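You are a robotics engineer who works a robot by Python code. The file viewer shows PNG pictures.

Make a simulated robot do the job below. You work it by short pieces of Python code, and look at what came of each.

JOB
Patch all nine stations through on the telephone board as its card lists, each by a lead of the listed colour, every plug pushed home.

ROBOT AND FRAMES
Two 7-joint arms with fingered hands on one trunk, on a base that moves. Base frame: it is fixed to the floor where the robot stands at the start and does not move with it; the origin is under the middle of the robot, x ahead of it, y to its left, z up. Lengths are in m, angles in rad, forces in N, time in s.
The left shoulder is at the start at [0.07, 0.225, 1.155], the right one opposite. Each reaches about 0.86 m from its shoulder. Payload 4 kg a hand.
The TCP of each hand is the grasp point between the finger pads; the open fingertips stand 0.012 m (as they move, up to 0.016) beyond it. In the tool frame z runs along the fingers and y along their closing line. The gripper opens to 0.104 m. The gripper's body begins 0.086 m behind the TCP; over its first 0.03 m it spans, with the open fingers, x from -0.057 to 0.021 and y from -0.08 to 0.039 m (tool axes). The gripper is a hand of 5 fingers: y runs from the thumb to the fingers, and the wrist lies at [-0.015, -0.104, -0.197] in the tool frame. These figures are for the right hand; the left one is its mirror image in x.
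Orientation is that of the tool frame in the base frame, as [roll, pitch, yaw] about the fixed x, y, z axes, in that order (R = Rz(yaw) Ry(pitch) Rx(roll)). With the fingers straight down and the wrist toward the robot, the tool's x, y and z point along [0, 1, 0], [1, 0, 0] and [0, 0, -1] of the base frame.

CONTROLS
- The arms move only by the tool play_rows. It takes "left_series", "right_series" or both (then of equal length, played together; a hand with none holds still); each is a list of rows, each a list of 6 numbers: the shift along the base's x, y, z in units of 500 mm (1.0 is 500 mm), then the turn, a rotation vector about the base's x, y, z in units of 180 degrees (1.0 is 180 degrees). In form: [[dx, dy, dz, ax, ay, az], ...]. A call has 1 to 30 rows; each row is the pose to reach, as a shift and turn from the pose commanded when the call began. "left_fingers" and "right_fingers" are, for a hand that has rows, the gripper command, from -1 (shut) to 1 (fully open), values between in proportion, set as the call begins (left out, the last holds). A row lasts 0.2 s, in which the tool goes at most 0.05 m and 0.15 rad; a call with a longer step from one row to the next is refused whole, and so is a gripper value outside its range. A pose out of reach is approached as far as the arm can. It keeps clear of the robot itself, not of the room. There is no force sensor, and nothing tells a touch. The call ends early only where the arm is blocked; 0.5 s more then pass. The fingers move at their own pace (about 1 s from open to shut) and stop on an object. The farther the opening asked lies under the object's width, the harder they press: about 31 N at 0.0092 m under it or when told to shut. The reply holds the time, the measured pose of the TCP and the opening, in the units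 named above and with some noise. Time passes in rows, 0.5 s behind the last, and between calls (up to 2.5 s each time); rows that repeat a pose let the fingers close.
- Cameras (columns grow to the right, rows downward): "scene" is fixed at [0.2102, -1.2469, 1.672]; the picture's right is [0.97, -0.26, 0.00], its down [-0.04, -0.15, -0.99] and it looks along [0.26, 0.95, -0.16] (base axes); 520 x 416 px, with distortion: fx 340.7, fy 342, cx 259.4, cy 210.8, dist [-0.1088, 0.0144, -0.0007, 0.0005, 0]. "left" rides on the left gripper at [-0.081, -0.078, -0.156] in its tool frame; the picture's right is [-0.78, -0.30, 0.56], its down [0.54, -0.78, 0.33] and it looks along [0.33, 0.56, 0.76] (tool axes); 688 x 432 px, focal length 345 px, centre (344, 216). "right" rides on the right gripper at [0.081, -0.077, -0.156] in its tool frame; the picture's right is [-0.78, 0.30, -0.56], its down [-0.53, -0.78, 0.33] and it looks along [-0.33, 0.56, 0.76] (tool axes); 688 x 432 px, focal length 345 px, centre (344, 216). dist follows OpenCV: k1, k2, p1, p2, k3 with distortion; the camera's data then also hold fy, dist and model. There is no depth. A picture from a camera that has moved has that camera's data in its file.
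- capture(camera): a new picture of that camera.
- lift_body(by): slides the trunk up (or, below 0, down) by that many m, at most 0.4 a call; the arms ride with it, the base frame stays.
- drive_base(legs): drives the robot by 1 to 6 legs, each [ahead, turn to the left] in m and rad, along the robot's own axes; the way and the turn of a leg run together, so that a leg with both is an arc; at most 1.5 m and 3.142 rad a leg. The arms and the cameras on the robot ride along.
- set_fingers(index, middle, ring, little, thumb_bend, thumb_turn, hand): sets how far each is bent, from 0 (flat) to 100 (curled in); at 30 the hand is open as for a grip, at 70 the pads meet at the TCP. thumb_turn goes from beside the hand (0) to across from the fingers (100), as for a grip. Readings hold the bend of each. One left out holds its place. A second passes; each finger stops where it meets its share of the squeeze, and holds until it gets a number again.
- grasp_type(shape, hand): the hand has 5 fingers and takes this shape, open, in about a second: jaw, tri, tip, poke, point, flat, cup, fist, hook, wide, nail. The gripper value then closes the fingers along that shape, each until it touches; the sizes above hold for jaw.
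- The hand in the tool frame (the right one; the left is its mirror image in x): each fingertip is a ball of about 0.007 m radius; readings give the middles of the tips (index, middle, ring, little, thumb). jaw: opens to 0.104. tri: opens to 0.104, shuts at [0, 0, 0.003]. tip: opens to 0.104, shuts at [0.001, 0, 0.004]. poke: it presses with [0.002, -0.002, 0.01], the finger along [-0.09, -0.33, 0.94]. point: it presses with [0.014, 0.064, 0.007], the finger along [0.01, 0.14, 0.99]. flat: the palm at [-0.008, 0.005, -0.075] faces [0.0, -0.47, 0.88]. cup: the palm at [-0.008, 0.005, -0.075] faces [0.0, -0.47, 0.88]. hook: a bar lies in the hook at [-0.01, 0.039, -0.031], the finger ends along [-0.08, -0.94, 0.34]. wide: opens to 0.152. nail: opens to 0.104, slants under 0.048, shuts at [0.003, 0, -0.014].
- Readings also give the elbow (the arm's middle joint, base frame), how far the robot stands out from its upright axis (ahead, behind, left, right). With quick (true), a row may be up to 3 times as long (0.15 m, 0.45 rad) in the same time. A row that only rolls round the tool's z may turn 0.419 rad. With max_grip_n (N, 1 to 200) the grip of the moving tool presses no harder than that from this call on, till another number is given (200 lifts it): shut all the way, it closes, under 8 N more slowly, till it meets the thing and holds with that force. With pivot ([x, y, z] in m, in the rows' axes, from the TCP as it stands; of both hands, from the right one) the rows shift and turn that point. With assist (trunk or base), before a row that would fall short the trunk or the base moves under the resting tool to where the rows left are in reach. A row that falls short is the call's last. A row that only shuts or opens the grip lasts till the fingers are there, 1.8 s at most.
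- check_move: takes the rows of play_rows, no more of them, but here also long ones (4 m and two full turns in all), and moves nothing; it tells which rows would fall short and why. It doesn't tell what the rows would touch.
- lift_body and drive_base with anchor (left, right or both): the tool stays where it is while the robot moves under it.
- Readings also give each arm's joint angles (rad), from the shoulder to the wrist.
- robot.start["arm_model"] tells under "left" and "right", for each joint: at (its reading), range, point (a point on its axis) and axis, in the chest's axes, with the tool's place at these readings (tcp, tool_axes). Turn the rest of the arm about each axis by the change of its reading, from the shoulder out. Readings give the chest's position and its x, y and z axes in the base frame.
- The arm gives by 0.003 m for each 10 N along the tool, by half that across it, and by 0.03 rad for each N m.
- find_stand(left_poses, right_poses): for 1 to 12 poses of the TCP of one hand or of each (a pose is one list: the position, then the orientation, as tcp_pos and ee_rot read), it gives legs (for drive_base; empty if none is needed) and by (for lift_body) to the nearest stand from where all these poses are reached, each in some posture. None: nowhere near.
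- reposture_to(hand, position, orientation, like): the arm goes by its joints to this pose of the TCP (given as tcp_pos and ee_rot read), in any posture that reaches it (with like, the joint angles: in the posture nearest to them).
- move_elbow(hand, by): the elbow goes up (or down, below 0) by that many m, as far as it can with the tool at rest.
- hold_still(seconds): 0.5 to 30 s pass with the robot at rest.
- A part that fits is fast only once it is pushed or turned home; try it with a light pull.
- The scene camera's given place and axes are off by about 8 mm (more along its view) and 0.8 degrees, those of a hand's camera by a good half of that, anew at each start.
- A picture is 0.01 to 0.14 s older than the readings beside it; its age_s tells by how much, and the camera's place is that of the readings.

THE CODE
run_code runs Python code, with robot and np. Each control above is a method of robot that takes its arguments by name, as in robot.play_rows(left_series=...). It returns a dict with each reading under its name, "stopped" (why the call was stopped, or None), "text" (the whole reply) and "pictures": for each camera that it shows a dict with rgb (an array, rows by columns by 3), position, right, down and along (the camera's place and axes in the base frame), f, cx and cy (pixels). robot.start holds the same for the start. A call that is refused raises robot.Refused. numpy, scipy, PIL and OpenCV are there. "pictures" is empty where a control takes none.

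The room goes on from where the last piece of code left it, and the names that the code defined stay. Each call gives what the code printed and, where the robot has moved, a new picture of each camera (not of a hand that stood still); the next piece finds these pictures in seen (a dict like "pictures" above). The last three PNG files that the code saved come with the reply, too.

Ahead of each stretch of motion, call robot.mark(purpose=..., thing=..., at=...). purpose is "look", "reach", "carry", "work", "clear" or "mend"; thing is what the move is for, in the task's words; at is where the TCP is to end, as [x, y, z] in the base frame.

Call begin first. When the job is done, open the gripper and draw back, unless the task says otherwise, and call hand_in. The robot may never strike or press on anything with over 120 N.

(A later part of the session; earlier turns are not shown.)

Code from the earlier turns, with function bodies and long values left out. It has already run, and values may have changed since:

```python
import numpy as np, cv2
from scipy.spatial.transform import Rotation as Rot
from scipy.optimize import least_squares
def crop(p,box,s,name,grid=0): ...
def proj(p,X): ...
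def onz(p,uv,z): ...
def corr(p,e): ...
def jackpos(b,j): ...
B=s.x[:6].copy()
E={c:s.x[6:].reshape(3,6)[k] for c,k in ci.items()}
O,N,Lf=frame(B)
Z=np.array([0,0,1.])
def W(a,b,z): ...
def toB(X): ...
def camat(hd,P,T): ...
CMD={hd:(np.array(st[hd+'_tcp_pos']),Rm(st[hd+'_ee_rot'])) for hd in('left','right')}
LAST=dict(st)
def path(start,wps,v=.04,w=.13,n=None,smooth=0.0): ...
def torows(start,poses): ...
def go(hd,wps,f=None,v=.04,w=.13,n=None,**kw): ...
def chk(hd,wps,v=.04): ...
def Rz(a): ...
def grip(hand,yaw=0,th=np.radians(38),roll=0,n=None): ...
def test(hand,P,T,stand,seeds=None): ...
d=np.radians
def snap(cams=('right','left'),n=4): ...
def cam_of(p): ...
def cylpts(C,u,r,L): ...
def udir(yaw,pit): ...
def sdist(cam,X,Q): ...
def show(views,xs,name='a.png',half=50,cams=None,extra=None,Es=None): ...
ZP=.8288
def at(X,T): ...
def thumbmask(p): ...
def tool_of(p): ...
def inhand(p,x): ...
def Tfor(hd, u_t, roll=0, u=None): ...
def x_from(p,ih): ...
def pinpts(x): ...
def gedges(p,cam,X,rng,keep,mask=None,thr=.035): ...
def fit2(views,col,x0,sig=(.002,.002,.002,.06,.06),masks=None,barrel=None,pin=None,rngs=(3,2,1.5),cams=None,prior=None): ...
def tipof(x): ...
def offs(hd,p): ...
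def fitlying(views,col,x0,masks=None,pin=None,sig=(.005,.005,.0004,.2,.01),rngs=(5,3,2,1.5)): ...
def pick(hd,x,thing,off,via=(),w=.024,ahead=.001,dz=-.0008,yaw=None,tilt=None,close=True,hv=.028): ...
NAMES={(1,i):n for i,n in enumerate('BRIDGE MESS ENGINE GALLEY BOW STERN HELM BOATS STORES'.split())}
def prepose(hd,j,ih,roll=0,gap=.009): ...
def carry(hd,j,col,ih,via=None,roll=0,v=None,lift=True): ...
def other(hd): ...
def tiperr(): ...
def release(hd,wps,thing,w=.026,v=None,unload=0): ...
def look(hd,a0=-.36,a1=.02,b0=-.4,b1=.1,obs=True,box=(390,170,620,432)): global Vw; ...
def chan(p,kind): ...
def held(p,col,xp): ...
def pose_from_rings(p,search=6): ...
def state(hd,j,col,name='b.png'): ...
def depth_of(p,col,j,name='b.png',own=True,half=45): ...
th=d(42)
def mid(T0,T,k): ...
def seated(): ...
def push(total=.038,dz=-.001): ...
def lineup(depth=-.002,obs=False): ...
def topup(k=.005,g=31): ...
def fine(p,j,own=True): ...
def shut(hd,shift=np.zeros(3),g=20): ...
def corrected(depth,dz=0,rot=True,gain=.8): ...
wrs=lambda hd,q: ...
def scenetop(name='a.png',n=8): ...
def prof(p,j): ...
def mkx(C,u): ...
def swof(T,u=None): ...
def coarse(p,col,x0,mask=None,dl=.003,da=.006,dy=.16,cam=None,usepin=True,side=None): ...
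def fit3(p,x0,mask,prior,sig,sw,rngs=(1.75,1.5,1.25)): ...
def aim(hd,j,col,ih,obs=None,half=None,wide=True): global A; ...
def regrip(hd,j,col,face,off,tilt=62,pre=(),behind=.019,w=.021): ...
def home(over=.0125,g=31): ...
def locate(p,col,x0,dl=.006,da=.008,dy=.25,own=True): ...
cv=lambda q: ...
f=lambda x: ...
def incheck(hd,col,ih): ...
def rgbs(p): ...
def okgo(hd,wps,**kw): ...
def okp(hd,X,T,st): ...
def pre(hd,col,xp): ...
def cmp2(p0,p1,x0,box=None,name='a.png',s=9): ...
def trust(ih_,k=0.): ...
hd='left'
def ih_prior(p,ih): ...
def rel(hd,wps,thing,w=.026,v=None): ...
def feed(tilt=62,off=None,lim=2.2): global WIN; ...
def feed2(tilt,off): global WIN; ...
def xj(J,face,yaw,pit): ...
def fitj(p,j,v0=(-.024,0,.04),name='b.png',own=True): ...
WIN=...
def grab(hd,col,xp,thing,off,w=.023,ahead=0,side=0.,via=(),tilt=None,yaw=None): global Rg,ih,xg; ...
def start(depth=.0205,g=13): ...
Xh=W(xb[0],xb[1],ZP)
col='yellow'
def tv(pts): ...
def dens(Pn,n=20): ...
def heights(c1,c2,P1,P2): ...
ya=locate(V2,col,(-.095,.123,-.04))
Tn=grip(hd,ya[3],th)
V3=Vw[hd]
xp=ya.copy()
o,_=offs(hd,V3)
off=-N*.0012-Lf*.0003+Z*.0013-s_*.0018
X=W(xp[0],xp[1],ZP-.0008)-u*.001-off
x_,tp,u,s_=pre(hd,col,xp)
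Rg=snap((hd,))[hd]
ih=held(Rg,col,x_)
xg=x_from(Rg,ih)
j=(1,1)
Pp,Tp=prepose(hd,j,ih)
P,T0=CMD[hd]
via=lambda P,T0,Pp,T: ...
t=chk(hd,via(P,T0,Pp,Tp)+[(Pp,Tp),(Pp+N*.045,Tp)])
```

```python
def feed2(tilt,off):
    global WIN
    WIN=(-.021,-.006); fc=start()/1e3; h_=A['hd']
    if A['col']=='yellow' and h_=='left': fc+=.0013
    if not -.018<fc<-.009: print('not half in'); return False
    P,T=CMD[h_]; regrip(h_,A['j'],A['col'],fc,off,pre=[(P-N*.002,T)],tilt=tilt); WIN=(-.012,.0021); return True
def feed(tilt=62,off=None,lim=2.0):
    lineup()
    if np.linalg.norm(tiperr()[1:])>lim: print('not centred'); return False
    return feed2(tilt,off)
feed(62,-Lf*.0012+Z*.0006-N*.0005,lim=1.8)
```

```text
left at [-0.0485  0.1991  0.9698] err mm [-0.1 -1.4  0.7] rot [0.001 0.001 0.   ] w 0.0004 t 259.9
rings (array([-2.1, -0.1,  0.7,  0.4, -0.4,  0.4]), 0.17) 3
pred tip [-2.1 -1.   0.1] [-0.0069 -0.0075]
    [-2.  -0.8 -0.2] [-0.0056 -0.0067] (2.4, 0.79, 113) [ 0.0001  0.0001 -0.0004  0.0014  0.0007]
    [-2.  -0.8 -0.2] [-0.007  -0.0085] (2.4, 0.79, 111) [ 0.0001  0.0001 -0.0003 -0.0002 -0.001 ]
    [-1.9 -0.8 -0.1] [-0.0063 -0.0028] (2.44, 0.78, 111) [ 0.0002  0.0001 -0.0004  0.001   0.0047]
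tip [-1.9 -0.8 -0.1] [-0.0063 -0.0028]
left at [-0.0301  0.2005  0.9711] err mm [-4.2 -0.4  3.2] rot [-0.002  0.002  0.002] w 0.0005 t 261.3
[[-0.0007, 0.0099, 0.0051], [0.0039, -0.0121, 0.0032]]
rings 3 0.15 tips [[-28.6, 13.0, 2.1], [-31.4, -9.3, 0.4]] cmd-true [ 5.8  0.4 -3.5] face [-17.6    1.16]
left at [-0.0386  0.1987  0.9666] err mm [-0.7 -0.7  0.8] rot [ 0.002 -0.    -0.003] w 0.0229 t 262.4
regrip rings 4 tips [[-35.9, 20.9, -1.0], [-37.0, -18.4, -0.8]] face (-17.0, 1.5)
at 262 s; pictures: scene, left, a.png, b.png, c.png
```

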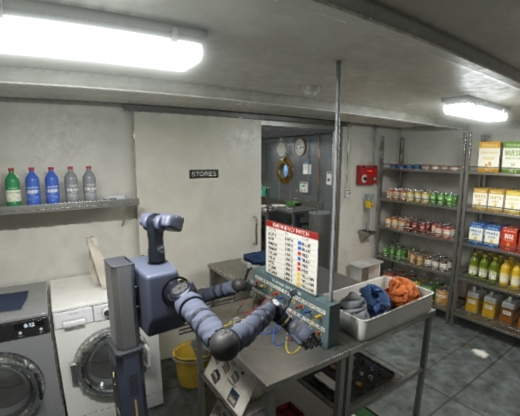

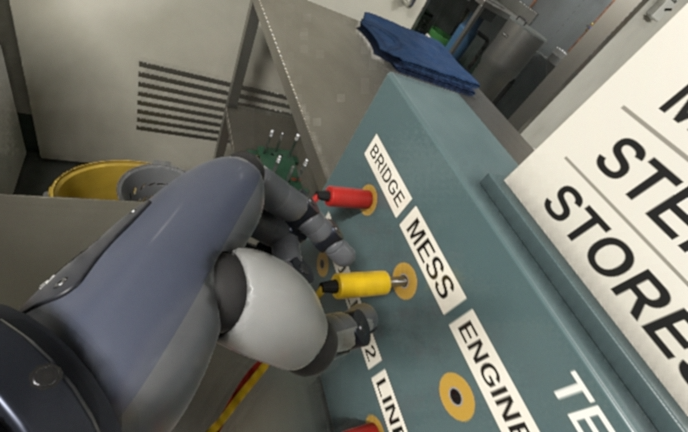

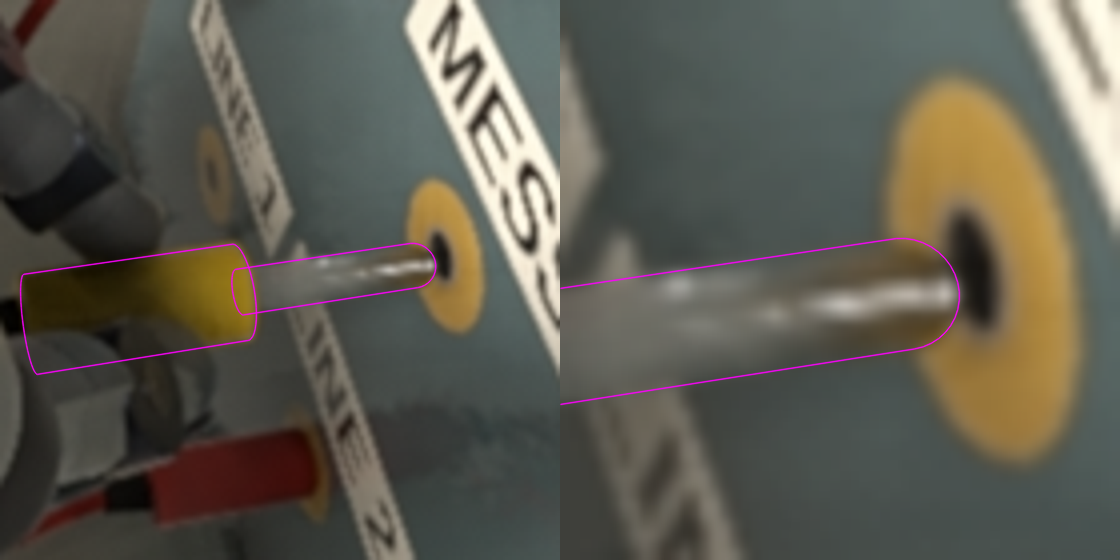

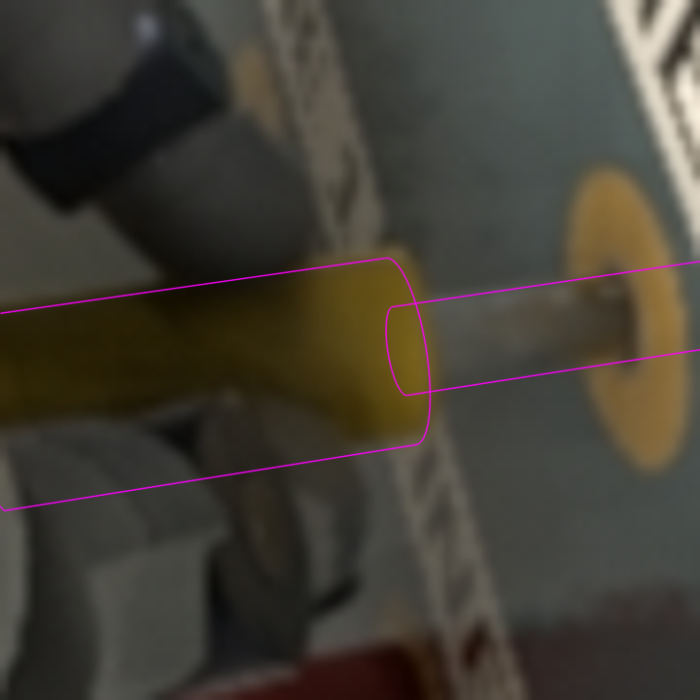

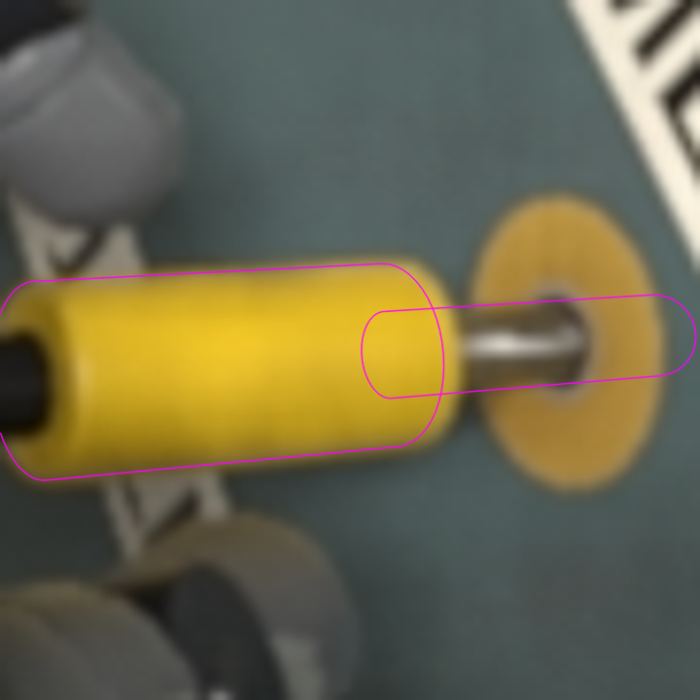

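```python
A['tp']=A['tp']+[0,-.0018,0]; A['face']=-16.2; WIN=(-.012,.0005); home()
```

```text
left at [-0.02    0.199   0.9696] err mm [-10.4  -0.7   5.9] rot [ 0.003 -0.002  0.007] w 0.0059 t 264.9
rings 3 0.13 tips [[-16.4, 10.5, 3.0], [-21.7, -9.4, -0.6]] cmd-true [11.7 -0.6 -5.8] face [0.2  0.96]
fine (array([ -0.97, -31.52,   6.93,  -0.01,  -0.  ]), 62)
at 265 s; pictures: scene, right, left, b.png
```

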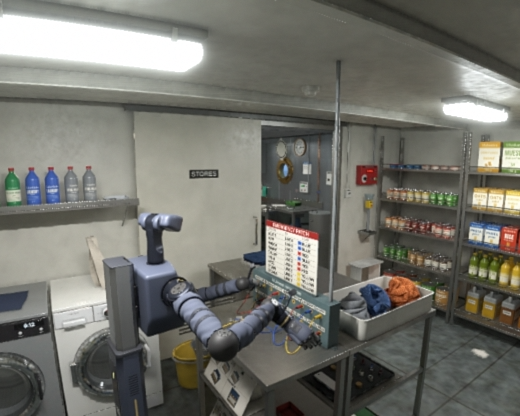

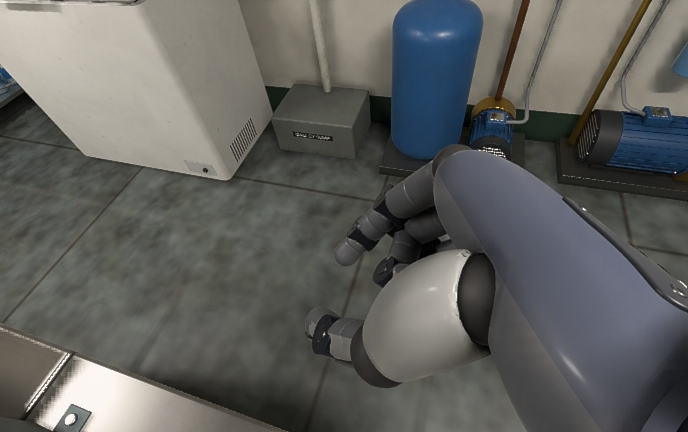

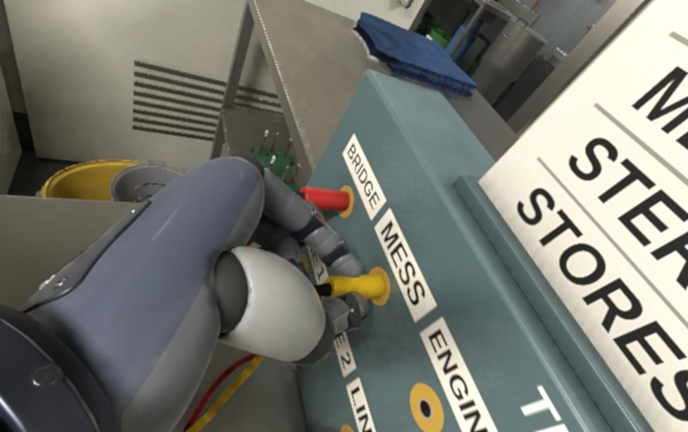

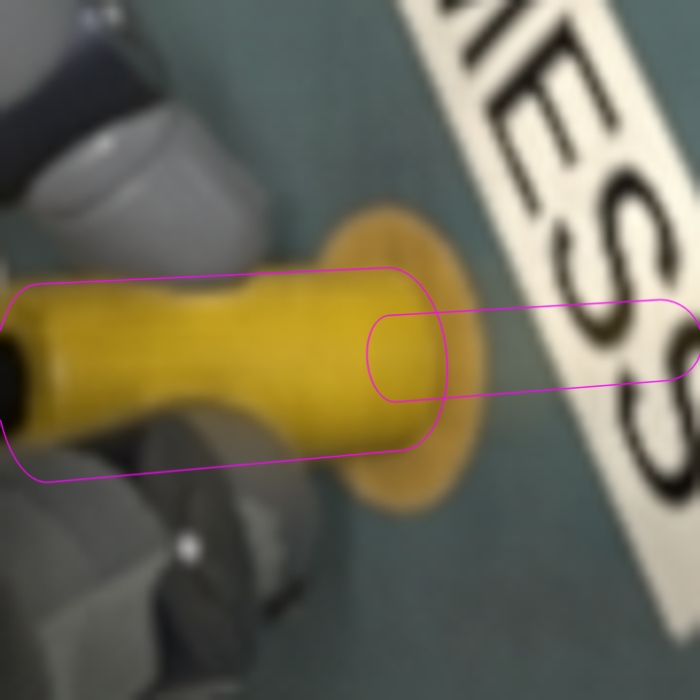

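```python
Tn=grip(hd,d(-85),th)
wps=[(W(-.085,.198,1.0),grip(hd,0,d(52))),(W(-.19,.185,.985),grip(hd,-.65,d(44))),(W(-.29,.17,.925),Tn)]
rel(hd,wps,'the yellow plug in MESS',w=.024,v=[.03,.04,.04])
look(hd,a0=-.40,b0=-.15,b1=.32,obs=False); V4=Vw[hd]; crop(V4,(200,60,688,432),3.5,'a.png');
```

```text
left at [-0.0208  0.1998  0.97  ] err mm [-1.9  0.1  3.6] rot [ 0.002 -0.     0.001] w 0.0058 t 265.5
left at [-0.2896  0.1698  0.9279] err mm [ 0.4 -0.2  2.9] rot [ 0.    -0.005  0.001] w 0.0269 t 269.2
at 269 s; pictures: scene, right, left, b.png, a.png
```

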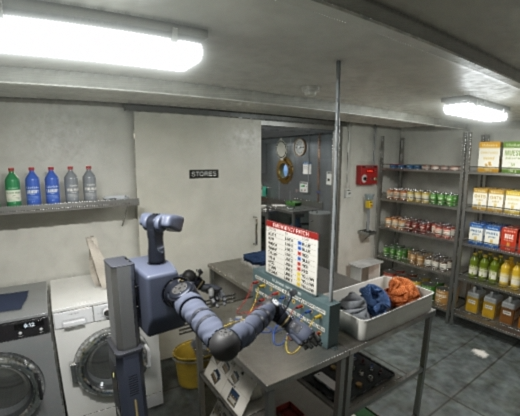

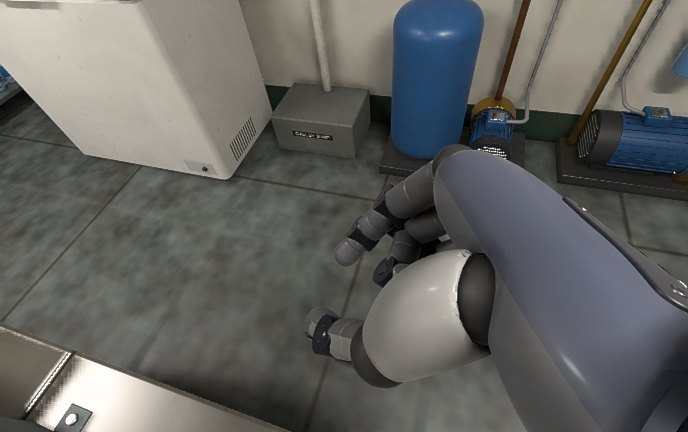

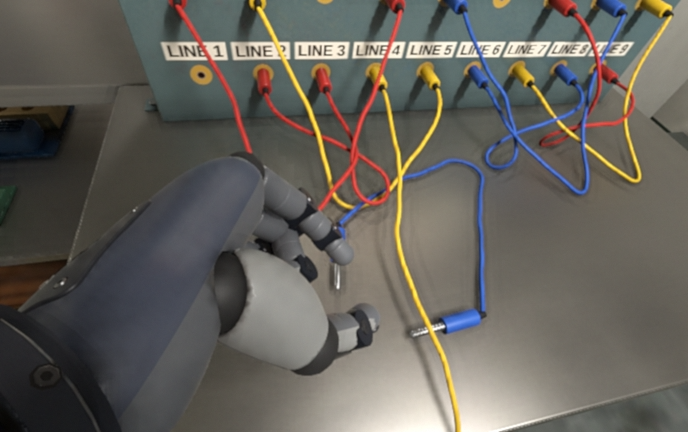

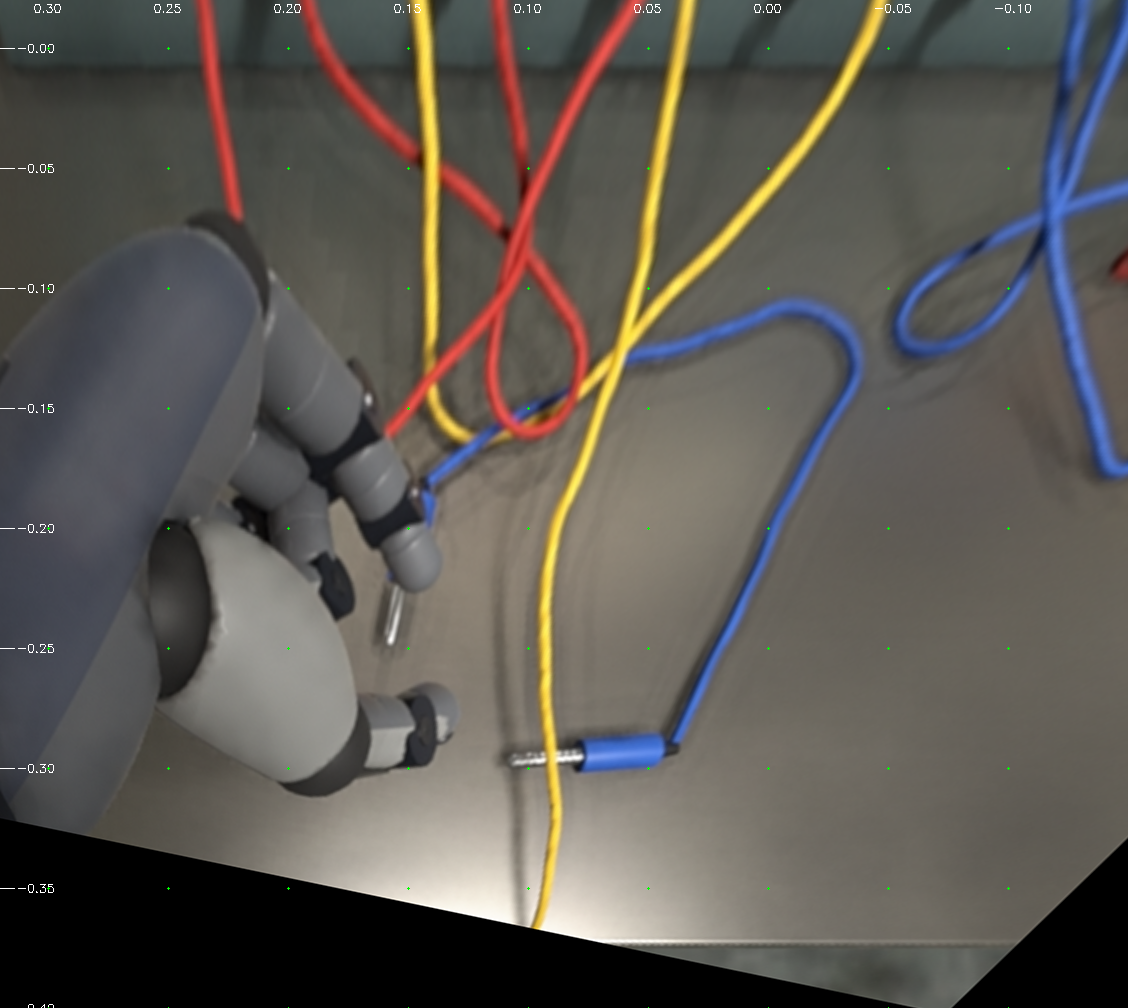

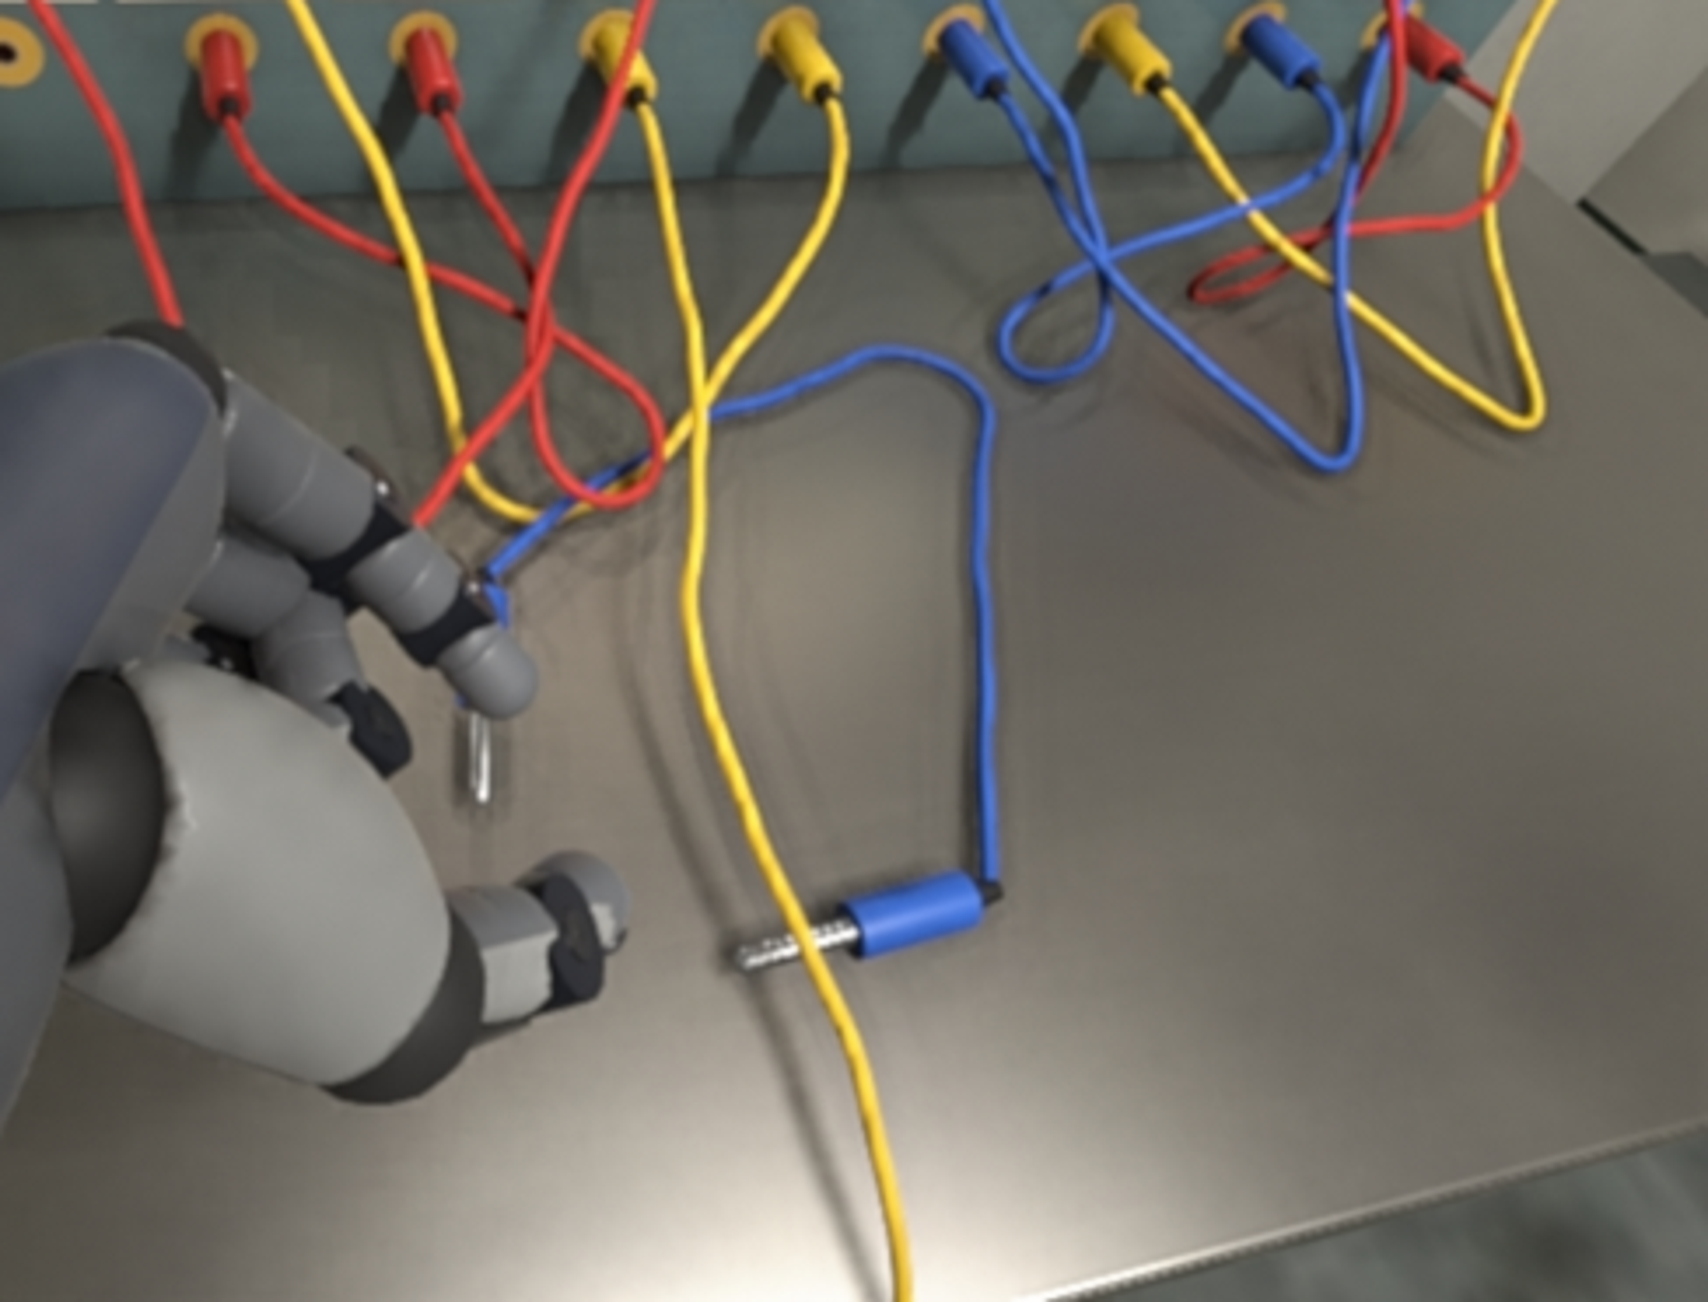

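```python
s=snap(('scene',),n=12)['scene']; crop(s,(170,300,290,400),10,'a.png'); cs=corr(s,E['scene']); print(proj(cs,[W(-.385,.105,.82),W(-.39,.105,.76)]))
col='blue'; ba2=locate(V4,col,(-.293,.061,d(97))); crop(s,(170,300,290,400),10,'c.png')
print(LAST['stands out'],LAST['chest position'],LAST['right_joint angles'],LAST['left_joint angles'])
Tud=grip('right',d(180),d(-48)); print(np.round([[Tud[:,k]@e for e in(N,Lf,Z)] for k in range(3)],2))
rs=np.random.RandomState(0); rng_=np.array(robot.start['arm_model']['right']['range'])
for st in[(-.692,.061,d(5),0),(-.692,.061,d(5),.15),(-.692,.061,d(20),.15),(-.80,.05,d(5),0),(-.80,.05,d(5),.15)]:
    P,_=at(W(-.395,.105,.79),Tud)
    q,e=test('right',P,Tud,st,seeds=[rs.uniform(rng_[:,0]*.7,rng_[:,1]*.7) for _ in range(8)]); print(np.round(st,2),np.round(q,2),round(e,4))
```

```text
[[209.7566 333.6346]
 [209.2377 344.8096]]
lying [-0.2935  0.0622  0.8285  1.6558  0.0036] [(80, 36)]
[0.469, 0.27, 0.509, 0.621] [0.0946, 0.1835, 1.1508] [2.032, 1.758, -2.091, 2.208, -2.602, 1.443, -0.682] [0.234, 0.707, -0.435, 2.466, 0.695, -1.23, 1.218]
[[-0.67  0.   -0.74]
 [ 0.    1.    0.  ]
 [ 0.74 -0.   -0.67]]
[-0.69  0.06  0.09  0.  ] [-0.29  0.36 -0.97  2.37 -0.35 -0.95 -0.73] 0.0
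[-0.69  0.06  0.09  0.15] [-0.25  0.4  -1.01  1.89 -0.63 -0.53 -0.33] 0.0
[-0.69  0.06  0.35  0.15] [-0.71  0.09 -0.45  1.96  2.84  0.28  2.15] 0.0
[-0.8   0.05  0.09  0.  ] [ 0.57  0.55 -1.43  2.19 -0.14 -1.04 -0.09] 0.0
[-0.8   0.05  0.09  0.15] [-0.42 -0.36 -0.16  1.74  0.5  -0.67 -2.22] 0.0001
at 269 s; pictures: a.png, c.png
```

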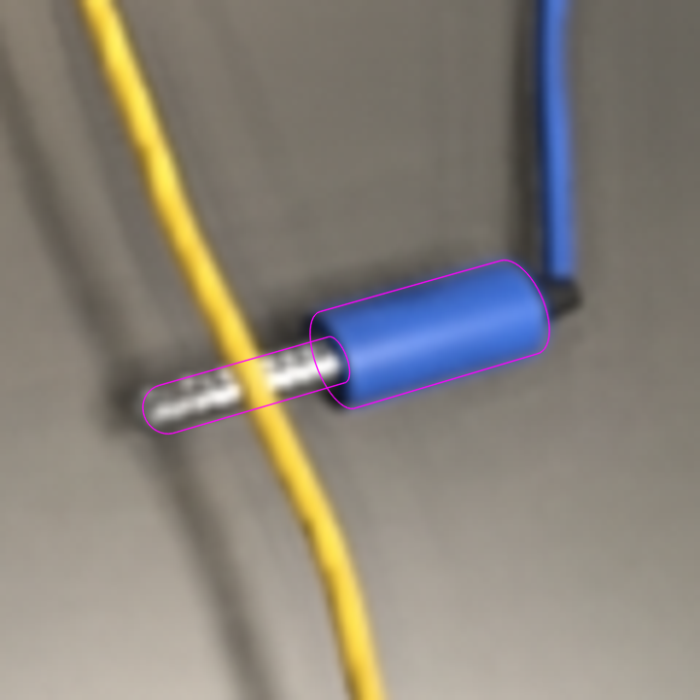

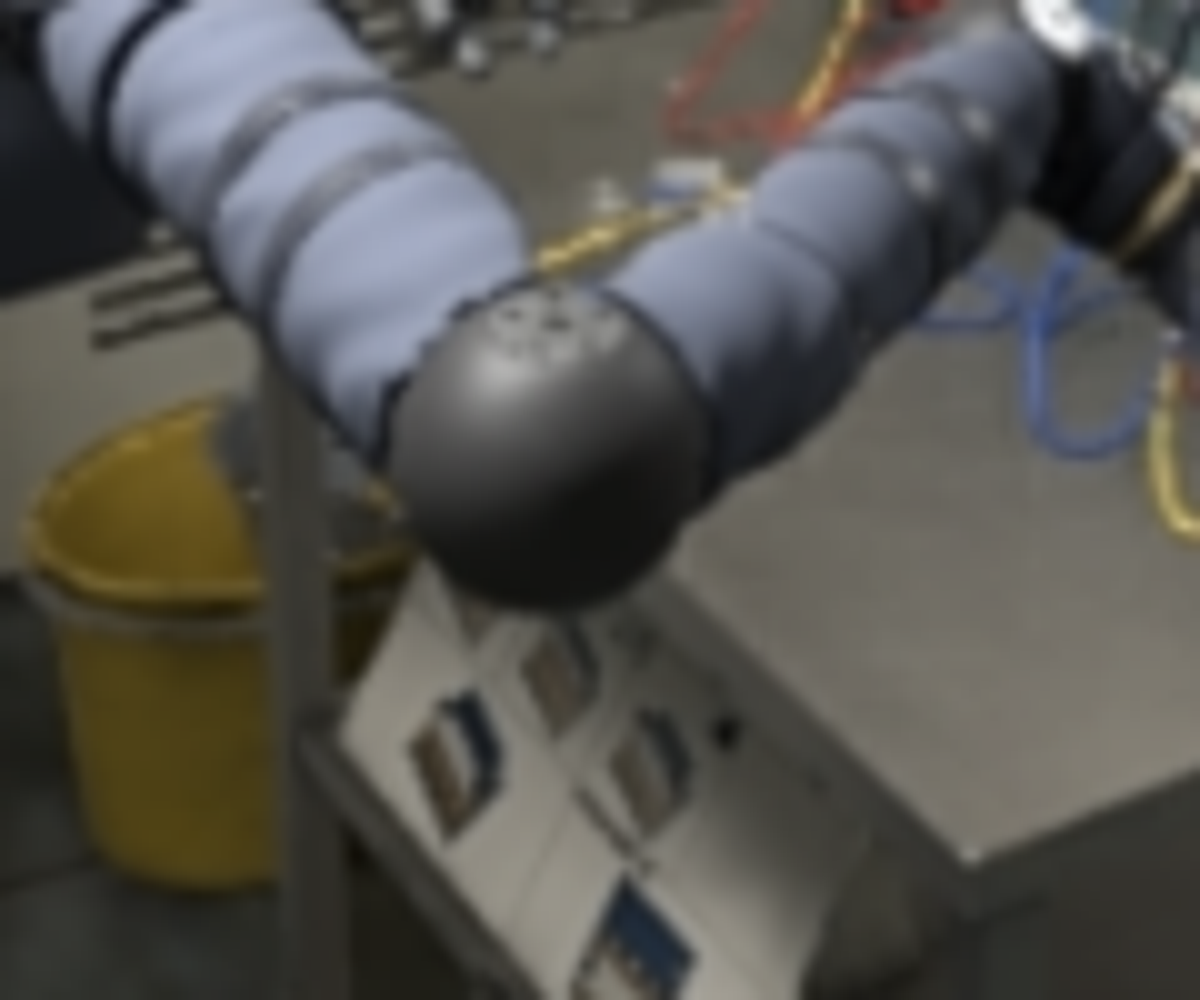

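```python
for (a_,b_,z_,yw,tl) in[(-.30,.2,.94,-110,42),(-.31,.2,.93,-120,42),(-.32,.18,.92,-105,35),(-.33,.2,.92,-115,42),(-.33,.2,.90,-130,42),(-.35,.19,.9,-110,42)]:
    Tq=grip('left',d(yw),d(tl)); Pq=W(a_,b_,z_); c=camat('left',Pq,Tq)
    print(a_,b_,z_,yw,tl,toB(c['position']).round(2),proj(c,[W(-.38,.11,.83),W(-.42,.11,.82),W(-.41,.11,.75)]).round().tolist(),chk('left',[(Pq,Tq)])[:150].split('\n')[0])
```

```text
-0.3 0.2 0.94 -110 42 [-0.36  0.27  1.11] [[477.0, 358.0], [511.0, 405.0], [467.0, 408.0]] every row is in reach
-0.31 0.2 0.93 -120 42 [-0.36  0.28  1.1 ] [[466.0, 320.0], [503.0, 358.0], [461.0, 370.0]] every row is in reach
-0.32 0.18 0.92 -105 35 [-0.39  0.22  1.09] [[470.0, 347.0], [507.0, 401.0], [468.0, 401.0]] every row is in reach
-0.33 0.2 0.92 -115 42 [-0.38  0.27  1.09] [[455.0, 309.0], [490.0, 351.0], [450.0, 364.0]] every row is in reach
-0.33 0.2 0.9 -130 42 [-0.36  0.28  1.07] [[446.0, 270.0], [487.0, 301.0], [446.0, 325.0]] every row is in reach
-0.35 0.19 0.9 -110 42 [-0.41  0.26  1.07] [[441.0, 297.0], [475.0, 344.0], [436.0, 358.0]] every row is in reach
at 269 s; pictures: scene
```

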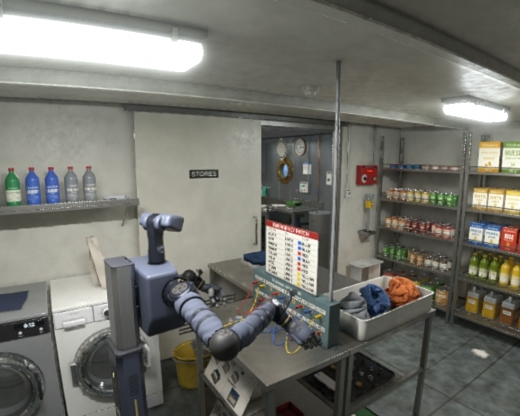

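```python
wps=[(W(-.35,.19,.905),grip('left',d(-110),th))]
robot.mark(purpose='look',thing='the yellow plug for STERN',at=wps[0][0].tolist()); okgo('left',wps,v=.03)
V5=snap(('left',),n=6)['left']; print(pose_from_rings(V5)); crop(V5,(300,100,620,432),4,'a.png');
```

```text
left at [-0.351   0.1898  0.9058] err mm [-1.  -0.2  0.8] rot [0.003 0.003 0.001] w 0.0269 t 270.5
({(0, 0): 24, (0, 1): 19, (0, 2): 15, (0, 3): 16, (0, 4): 13}, array([ 0.4, -0.3, -0.1, -0.1,  0.1,  0.7]), 0.08)
at 270 s; pictures: scene, left, a.png
```

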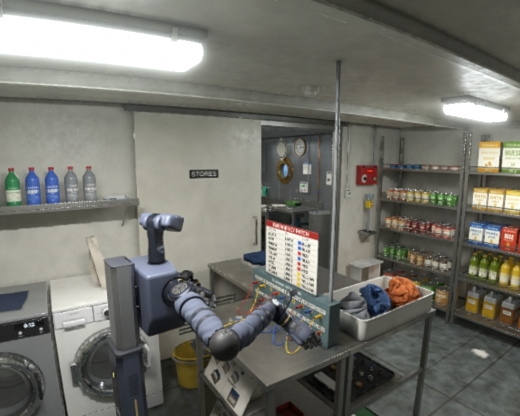

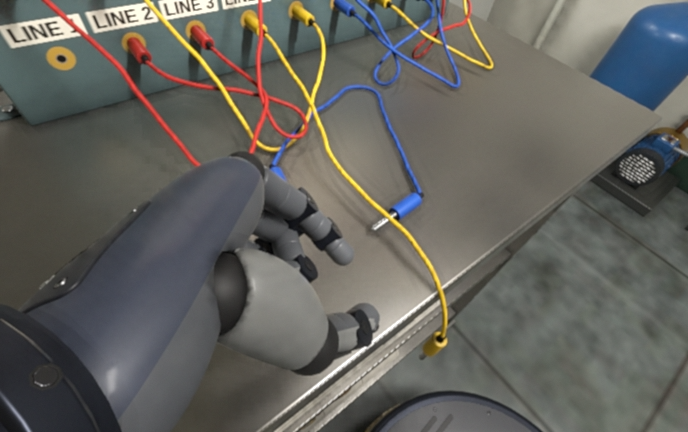

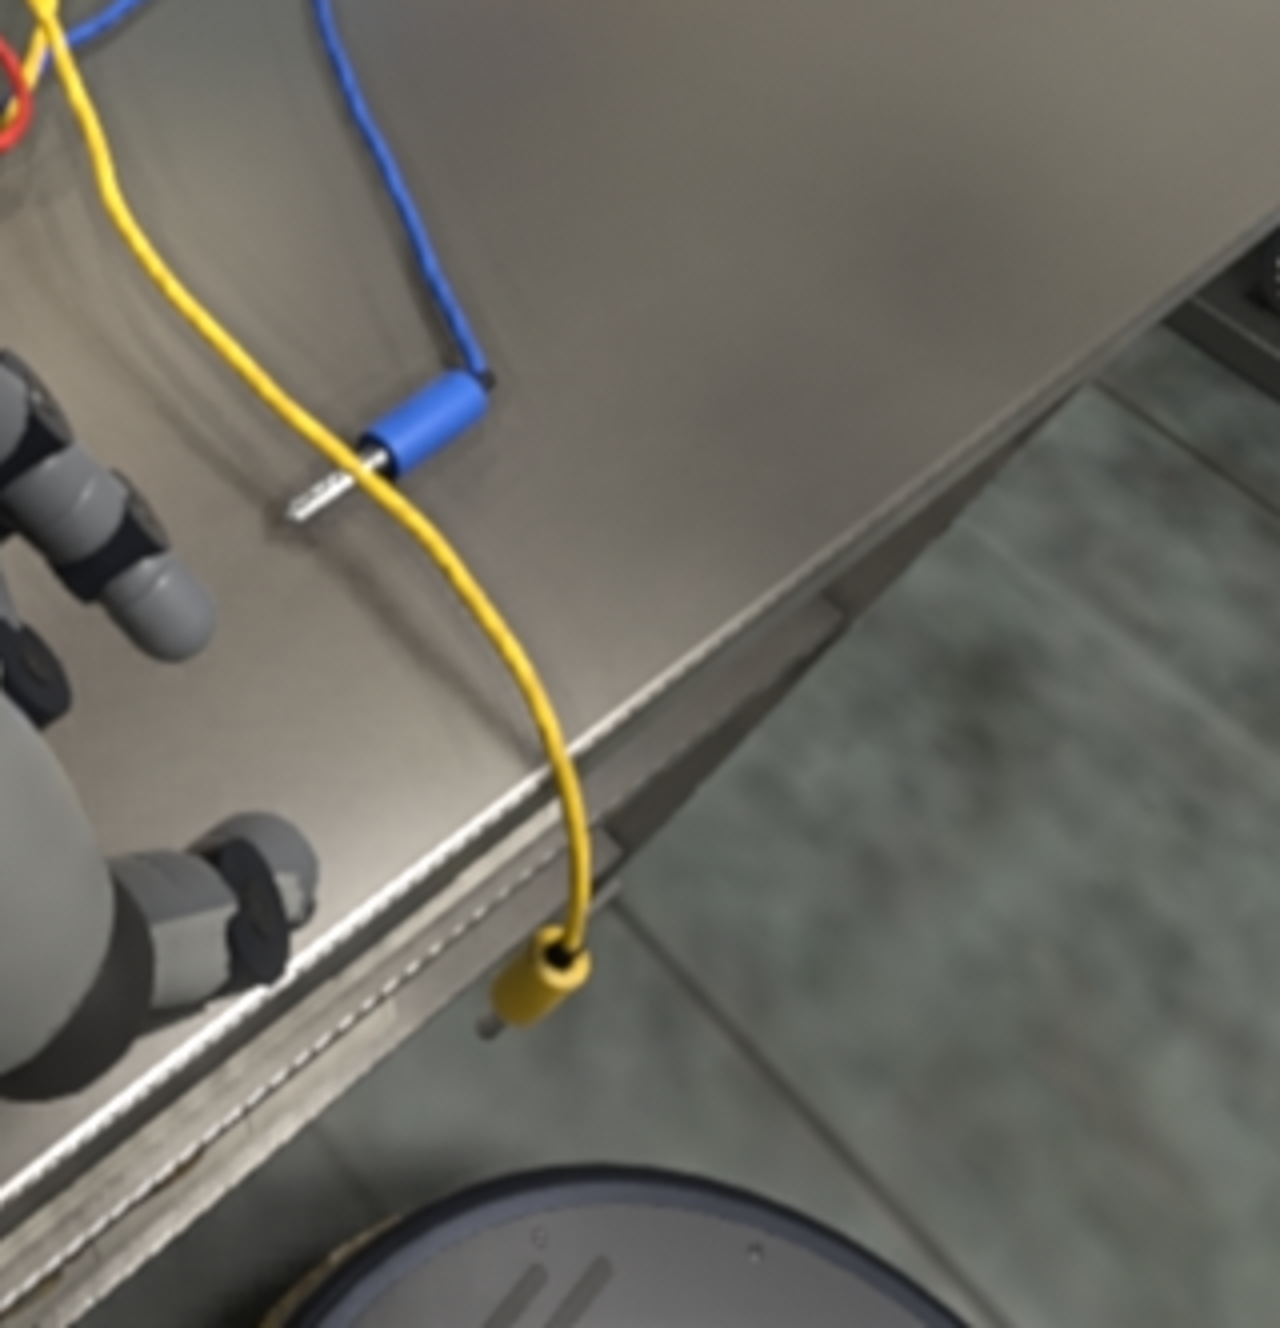

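```python
col='yellow'; c5=cam_of(V5)
def fithang(views,x0,sig=(.03,.03,.03,.15,.15),rngs=(3,2,1.5),masks=None,pin=False):
    # x: barrel centre (a,b,z) and lean of the pin direction from straight down (toward a, toward b)
    v=np.array(x0,float); x0=v.copy()
    def mk_(v): u=-Z+N*v[3]+Lf*v[4]; u/=np.linalg.norm(u); return cylpts(W(*v[:3]),u,.0069,.0310)
    for rg in rngs:
        Qs=[gedges(p,cam_of(p),mk_(v),rg,lambda q:True,None if masks is None else masks[i],thr=.06)[0] for i,p in enumerate(views)]
        v=least_squares(lambda v:np.r_[np.concatenate([sdist(cam_of(p),mk_(v),Q)/.4 for p,Q in zip(views,Qs)]),(v-x0)/np.array(sig)],v,x_scale=[1e-3]*3+[.03]*2,loss='cauchy').x
    u=-Z+N*v[3]+Lf*v[4]; u/=np.linalg.norm(u); x=np.r_[v[:3],np.arctan2(u@Lf,u@N),np.arcsin(u[2])]; print('hang',v.round(4),[len(Q) for Q in Qs]); return v,x
C0=toB(onz(c5,(435,344),.775)); print(C0, toB(onz(c5,(440,290),.825)))
vh,xh=fithang([V5],np.r_[C0,0,0]); show([V5],[xh],'a.png',half=[30])
Xh=W(*vh[:3]); P,T=CMD['right']
for yw in(180,200,215):
    Tud=grip('right',d(yw),d(-48)); h_=udir(d(yw),0)
    wps=[(W(-.24,-.3,.97),grip('right',d(60),d(25))),(W(-.33,-.14,.93),grip('right',d(120),d(0))),(W(-.42,-.02,.86),grip('right',d(yw-25),d(-30))),at(Xh+h_*.05+Z*.03,Tud),at(Xh,Tud)]
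    print(yw,chk('right',wps)[:330])
```

```text
[-0.4     0.1097  0.775 ] [-0.3734  0.0983  0.825 ]
code21:6: RuntimeWarning: invalid value encountered in divide
  a=np.cross(u,Z); a/=np.linalg.norm(a); b=np.cross(u,a); ring=r*(np.outer(np.cos(_t),a)+np.outer(np.sin(_t),b))
Traceback (most recent call last):
  File "code169", line 11, in <module>
    vh,xh=fithang([V5],np.r_[C0,0,0]); show([V5],[xh],'a.png',half=[30])
          ~~~~~~~^^^^^^^^^^^^^^^^^^^^
  File "code169", line 7, in fithang
    Qs=[gedges(p,cam_of(p),mk_(v),rg,lambda q:True,None if masks is None else masks[i],thr=.06)[0] for i,p in enumerate(views)]
        ~~~~~~^^^^^^^^^^^^^^^^^^^^^^^^^^^^^^^^^^^^^^^^^^^^^^^^^^^^^^^^^^^^^^^^^^^^^^^^^^^^^^^^^
  File "code26", line 12, in gedges
    pts,nn=hull_samples(hull(cam,X)); t=np.arange(-rng-.75,rng+.76,.25); Q=[];Nn=[]
                        ~~~~^^^^^^^
  File "code21", line 9, in hull
    uv=proj(cam,X); return uv[ConvexHull(uv).vertices]
                              ~~~~~~~~~~^^^^
ValueError: Points cannot contain NaN
at 270 s; pictures: none, as the robot has not moved
```

```python
vh,xh=fithang([V5],np.r_[C0,0.01,0.01]); show([V5],[xh],'a.png',half=[30])
Xh=W(*vh[:3]); P,T=CMD['right']
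for yw in(180,200,215):
    Tud=grip('right',d(yw),d(-48)); h_=udir(d(yw),0)
    wps=[(W(-.24,-.3,.97),grip('right',d(60),d(25))),(W(-.33,-.14,.93),grip('right',d(120),d(0))),(W(-.42,-.02,.86),grip('right',d(yw-25),d(-30))),at(Xh+h_*.05+Z*.03,Tud),at(Xh,Tud)]
    print(yw,chk('right',wps)[:330])
```

```text
hang [-0.399   0.0981  0.7505  0.0024  0.0025] [48]
180 right hand would fall short: row 13, 14, 15, 16, 17, 18, 19, 20, 21, 22, 23, 24, 25, 26, 27, 28, 29 (row 13: joint 4 at its end (1 is at the shoulder); short by 0.012 m and 0.07 rad; another posture of the arm reaches the last pose; with assist the robot looks for a place from which the rows are in reach)
right fingertips at the
200 right hand would fall short: row 13, 14, 15, 16, 17, 18, 19, 20, 21, 22, 23, 24, 25, 26, 27, 28, 29, 30 (row 13: joint 4 at its end (1 is at the shoulder); short by 0.024 m and 0.14 rad; another posture of the arm reaches the last pose; with assist the robot looks for a place from which the rows are in reach)
right fingertips at
215 right hand would fall short: row 12, 13, 14, 15, 16, 17, 18, 19, 20, 21, 22, 23, 24, 25, 26, 27, 28, 29, 30 (row 12: joint 4 at its end (1 is at the shoulder); short by 0.017 m and 0.087 rad; another posture of the arm reaches the last pose; with assist the robot looks for a place from which the rows are in reach)
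right fingerti
at 270 s; pictures: scene, a.png
```

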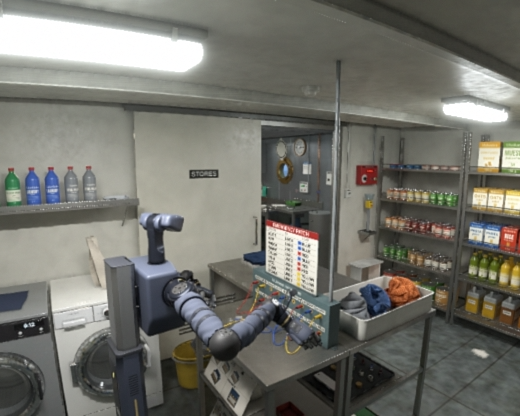

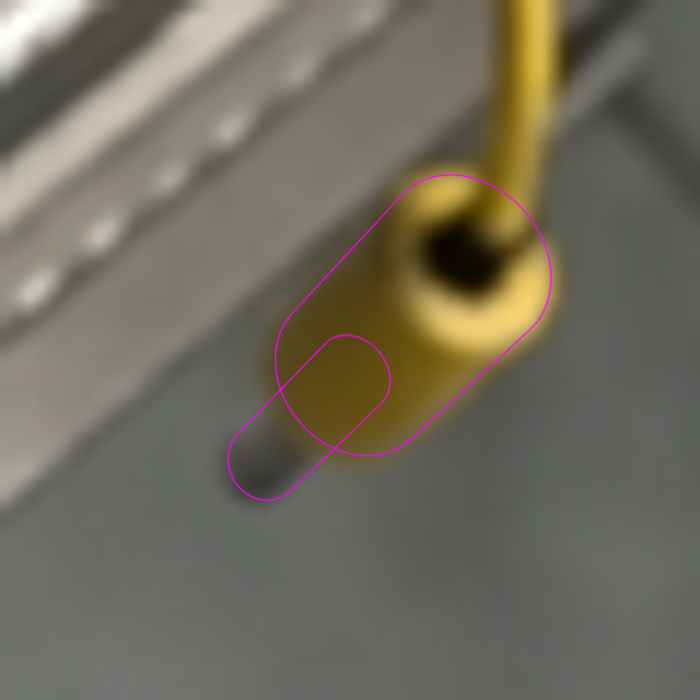

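```python
Xh=W(-.399,.10,.757); J6=jackpos(B,(1,5))
def chk2(hd,wps,dz=0,n=30,shift=np.zeros(3)):
    w=[(p-Z*dz+shift,t) for p,t in wps]
    rows=[]; pts=[CMD[hd]]+w
    ps=path(CMD[hd],w,n=n)
    t=robot.check_move(**{hd+'_series':torows(CMD[hd],ps)})['text'].split('\n')[0]
    return t
def rollpath(T0,T1,ks,sign):
    # turn about the tool's z while z itself swings the short way
    z0,z1=T0[:,2],T1[:,2]; ax=np.cross(z0,z1); an=np.arctan2(np.linalg.norm(ax),z0@z1); ax=ax/(np.linalg.norm(ax)+1e-12)
    S=Rot.from_rotvec(ax*an).as_matrix()@T0; M=S.T@T1; ro=np.arctan2(M[1,0],M[0,0])
    if ro*sign<0: ro+=2*np.pi*sign
    return [Rot.from_rotvec(ax*an*k).as_matrix()@T0@Rz(ro*k) for k in ks]
P,T=CMD['right']; T6=grip('right',0,th)
for dz in(0,.1,.2):
  for yw in(180,200):
    Tud=grip('right',d(yw),d(-48)); h_=udir(d(yw),0)
    A_=[(W(-.24,-.3,.95),grip('right',d(60),d(25))),(W(-.33,-.12,.88),grip('right',d(120),d(0))),(W(-.43,.02,.82),grip('right',d(yw-25),d(-30))),at(Xh+h_*.05+Z*.03,Tud),at(Xh,Tud)]
    print(dz,yw,'via vertical',chk2('right',A_,dz)[:260])
    Ts=rollpath(T,Tud,[.25,.5,.75],-1)
    B_=[(W(-.2,-.25,.95),Ts[0]),(W(-.28,-.05,.9),Ts[1]),(W(-.4,.06,.87),Ts[2]),at(Xh+h_*.05+Z*.03,Tud),at(Xh,Tud)]
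    print(dz,yw,'roll',chk2('right',B_,dz)[:260])
print([np.round(toB(W(0,0,0)+t@np.array([-.015,-.104,-.197])),2) for t in Ts])
```

```text
0 180 via vertical right hand would fall short: row 13, 14, 15, 16, 17, 18, 19, 20, 21, 22, 23, 24, 25, 26, 27, 28, 29, 30 (row 13: joint 4 at its end (1 is at the shoulder); short by 0.005 m and 0.017 rad; another posture of the arm reaches the last pose; with assist the robot 
0 180 roll right hand would fall short: row 6, 7, 8, 9, 10, 11, 12, 13, 14, 15, 16, 17, 18, 19, 20, 21, 22, 23, 24, 25, 26, 27, 28, 29, 30 (row 6: joint 2, 4, 5 at its end (1 is at the shoulder); short by 0.009 m and 0.052 rad; another posture of the arm reaches the last
0 200 via vertical right hand would fall short: row 13, 14, 15, 16, 17, 18, 19, 20, 21, 22, 23, 24, 25, 26, 27, 28, 29, 30 (row 13: joint 4 at its end (1 is at the shoulder); short by 0.027 m and 0.14 rad; another posture of the arm reaches the last pose; with assist the robot l
0 200 roll right hand would fall short: row 3, 4, 5, 6, 7, 8, 9, 10, 11, 12, 13, 14, 15, 16, 17, 18, 19, 20, 21, 22, 23, 24, 25, 26, 27, 28, 29, 30 (row 3: joint 5 at its end (1 is at the shoulder); short by 0.008 m and 0.035 rad; another posture of the arm reaches the l
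0.1 180 via vertical right hand would fall short: row 15, 20, 21, 22, 23, 24, 25, 26, 27, 28, 29, 30 (row 15: joint 3, 5 at its end (1 is at the shoulder); short by 0.013 m and 0.052 rad; another posture of the arm reaches the last pose; with assist the robot looks for a place fro
0.1 180 roll right hand would fall short: row 4, 5, 6, 7, 8, 9, 10, 11, 12, 13, 14, 15, 16, 17, 18, 19, 20, 21, 22, 23, 24, 25, 26, 27, 28, 29, 30 (row 4: joint 2, 5 at its end (1 is at the shoulder); short by 0.032 m and 0.105 rad; another posture of the arm reaches the l
0.1 200 via vertical right hand would fall short: row 14, 20, 21, 22, 23, 24, 25, 26, 27, 28, 29, 30 (row 14: joint 3, 5 at its end (1 is at the shoulder); short by 0.018 m and 0.087 rad; another posture of the arm reaches the last pose; with assist the robot looks for a place fro
0.1 200 roll right hand would fall short: row 3, 4, 5, 6, 7, 8, 9, 10, 11, 12, 13, 14, 15, 16, 17, 18, 19, 20, 21, 22, 23, 24, 25, 26, 27, 28, 29, 30 (row 3: joint 2, 5 at its end (1 is at the shoulder); short by 0.011 m and 0.052 rad; another posture of the arm reaches th
0.2 180 via vertical right hand would fall short: row 6, 7, 8, 9, 10, 11, 12, 13, 14, 15, 16, 17, 18, 19, 20, 21, 22, 23, 24, 25, 26, 27, 28, 29, 30 (row 6: joint 3, 5 at its end (1 is at the shoulder); short by 0.013 m and 0.035 rad; another posture of the arm reaches the last po
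0.2 180 roll right hand would fall short: row 3, 4, 5, 6, 7, 8, 9, 10, 11, 12, 13, 14, 15, 16, 17, 18, 19, 20, 21, 22, 23, 24, 25, 26, 27, 28, 29, 30 (row 3: joint 2, 5 at its end (1 is at the shoulder); short by 0.012 m and 0.035 rad; another posture of the arm reaches th
0.2 200 via vertical right hand would fall short: row 6, 7, 8, 9, 10, 11, 12, 13, 14, 15, 16, 17, 18, 19, 20, 21, 22, 23, 24, 25, 26, 27, 28, 29, 30 (row 6: joint 3, 5 at its end (1 is at the shoulder); short by 0.034 m and 0.122 rad; another posture of the arm reaches the last po
0.2 200 roll right hand would fall short: row 3, 4, 5, 6, 7, 8, 9, 10, 11, 12, 13, 14, 15, 16, 17, 18, 19, 20, 21, 22, 23, 24, 25, 26, 27, 28, 29, 30 (row 3: joint 5 at its end (1 is at the shoulder); short by 0.034 m and 0.105 rad; another posture of the arm reaches the l
[array([-0.2 ,  0.04,  0.09]), array([-0.21, -0.05,  0.07]), array([-0.16, -0.13,  0.09])]
at 270 s; pictures: scene
```

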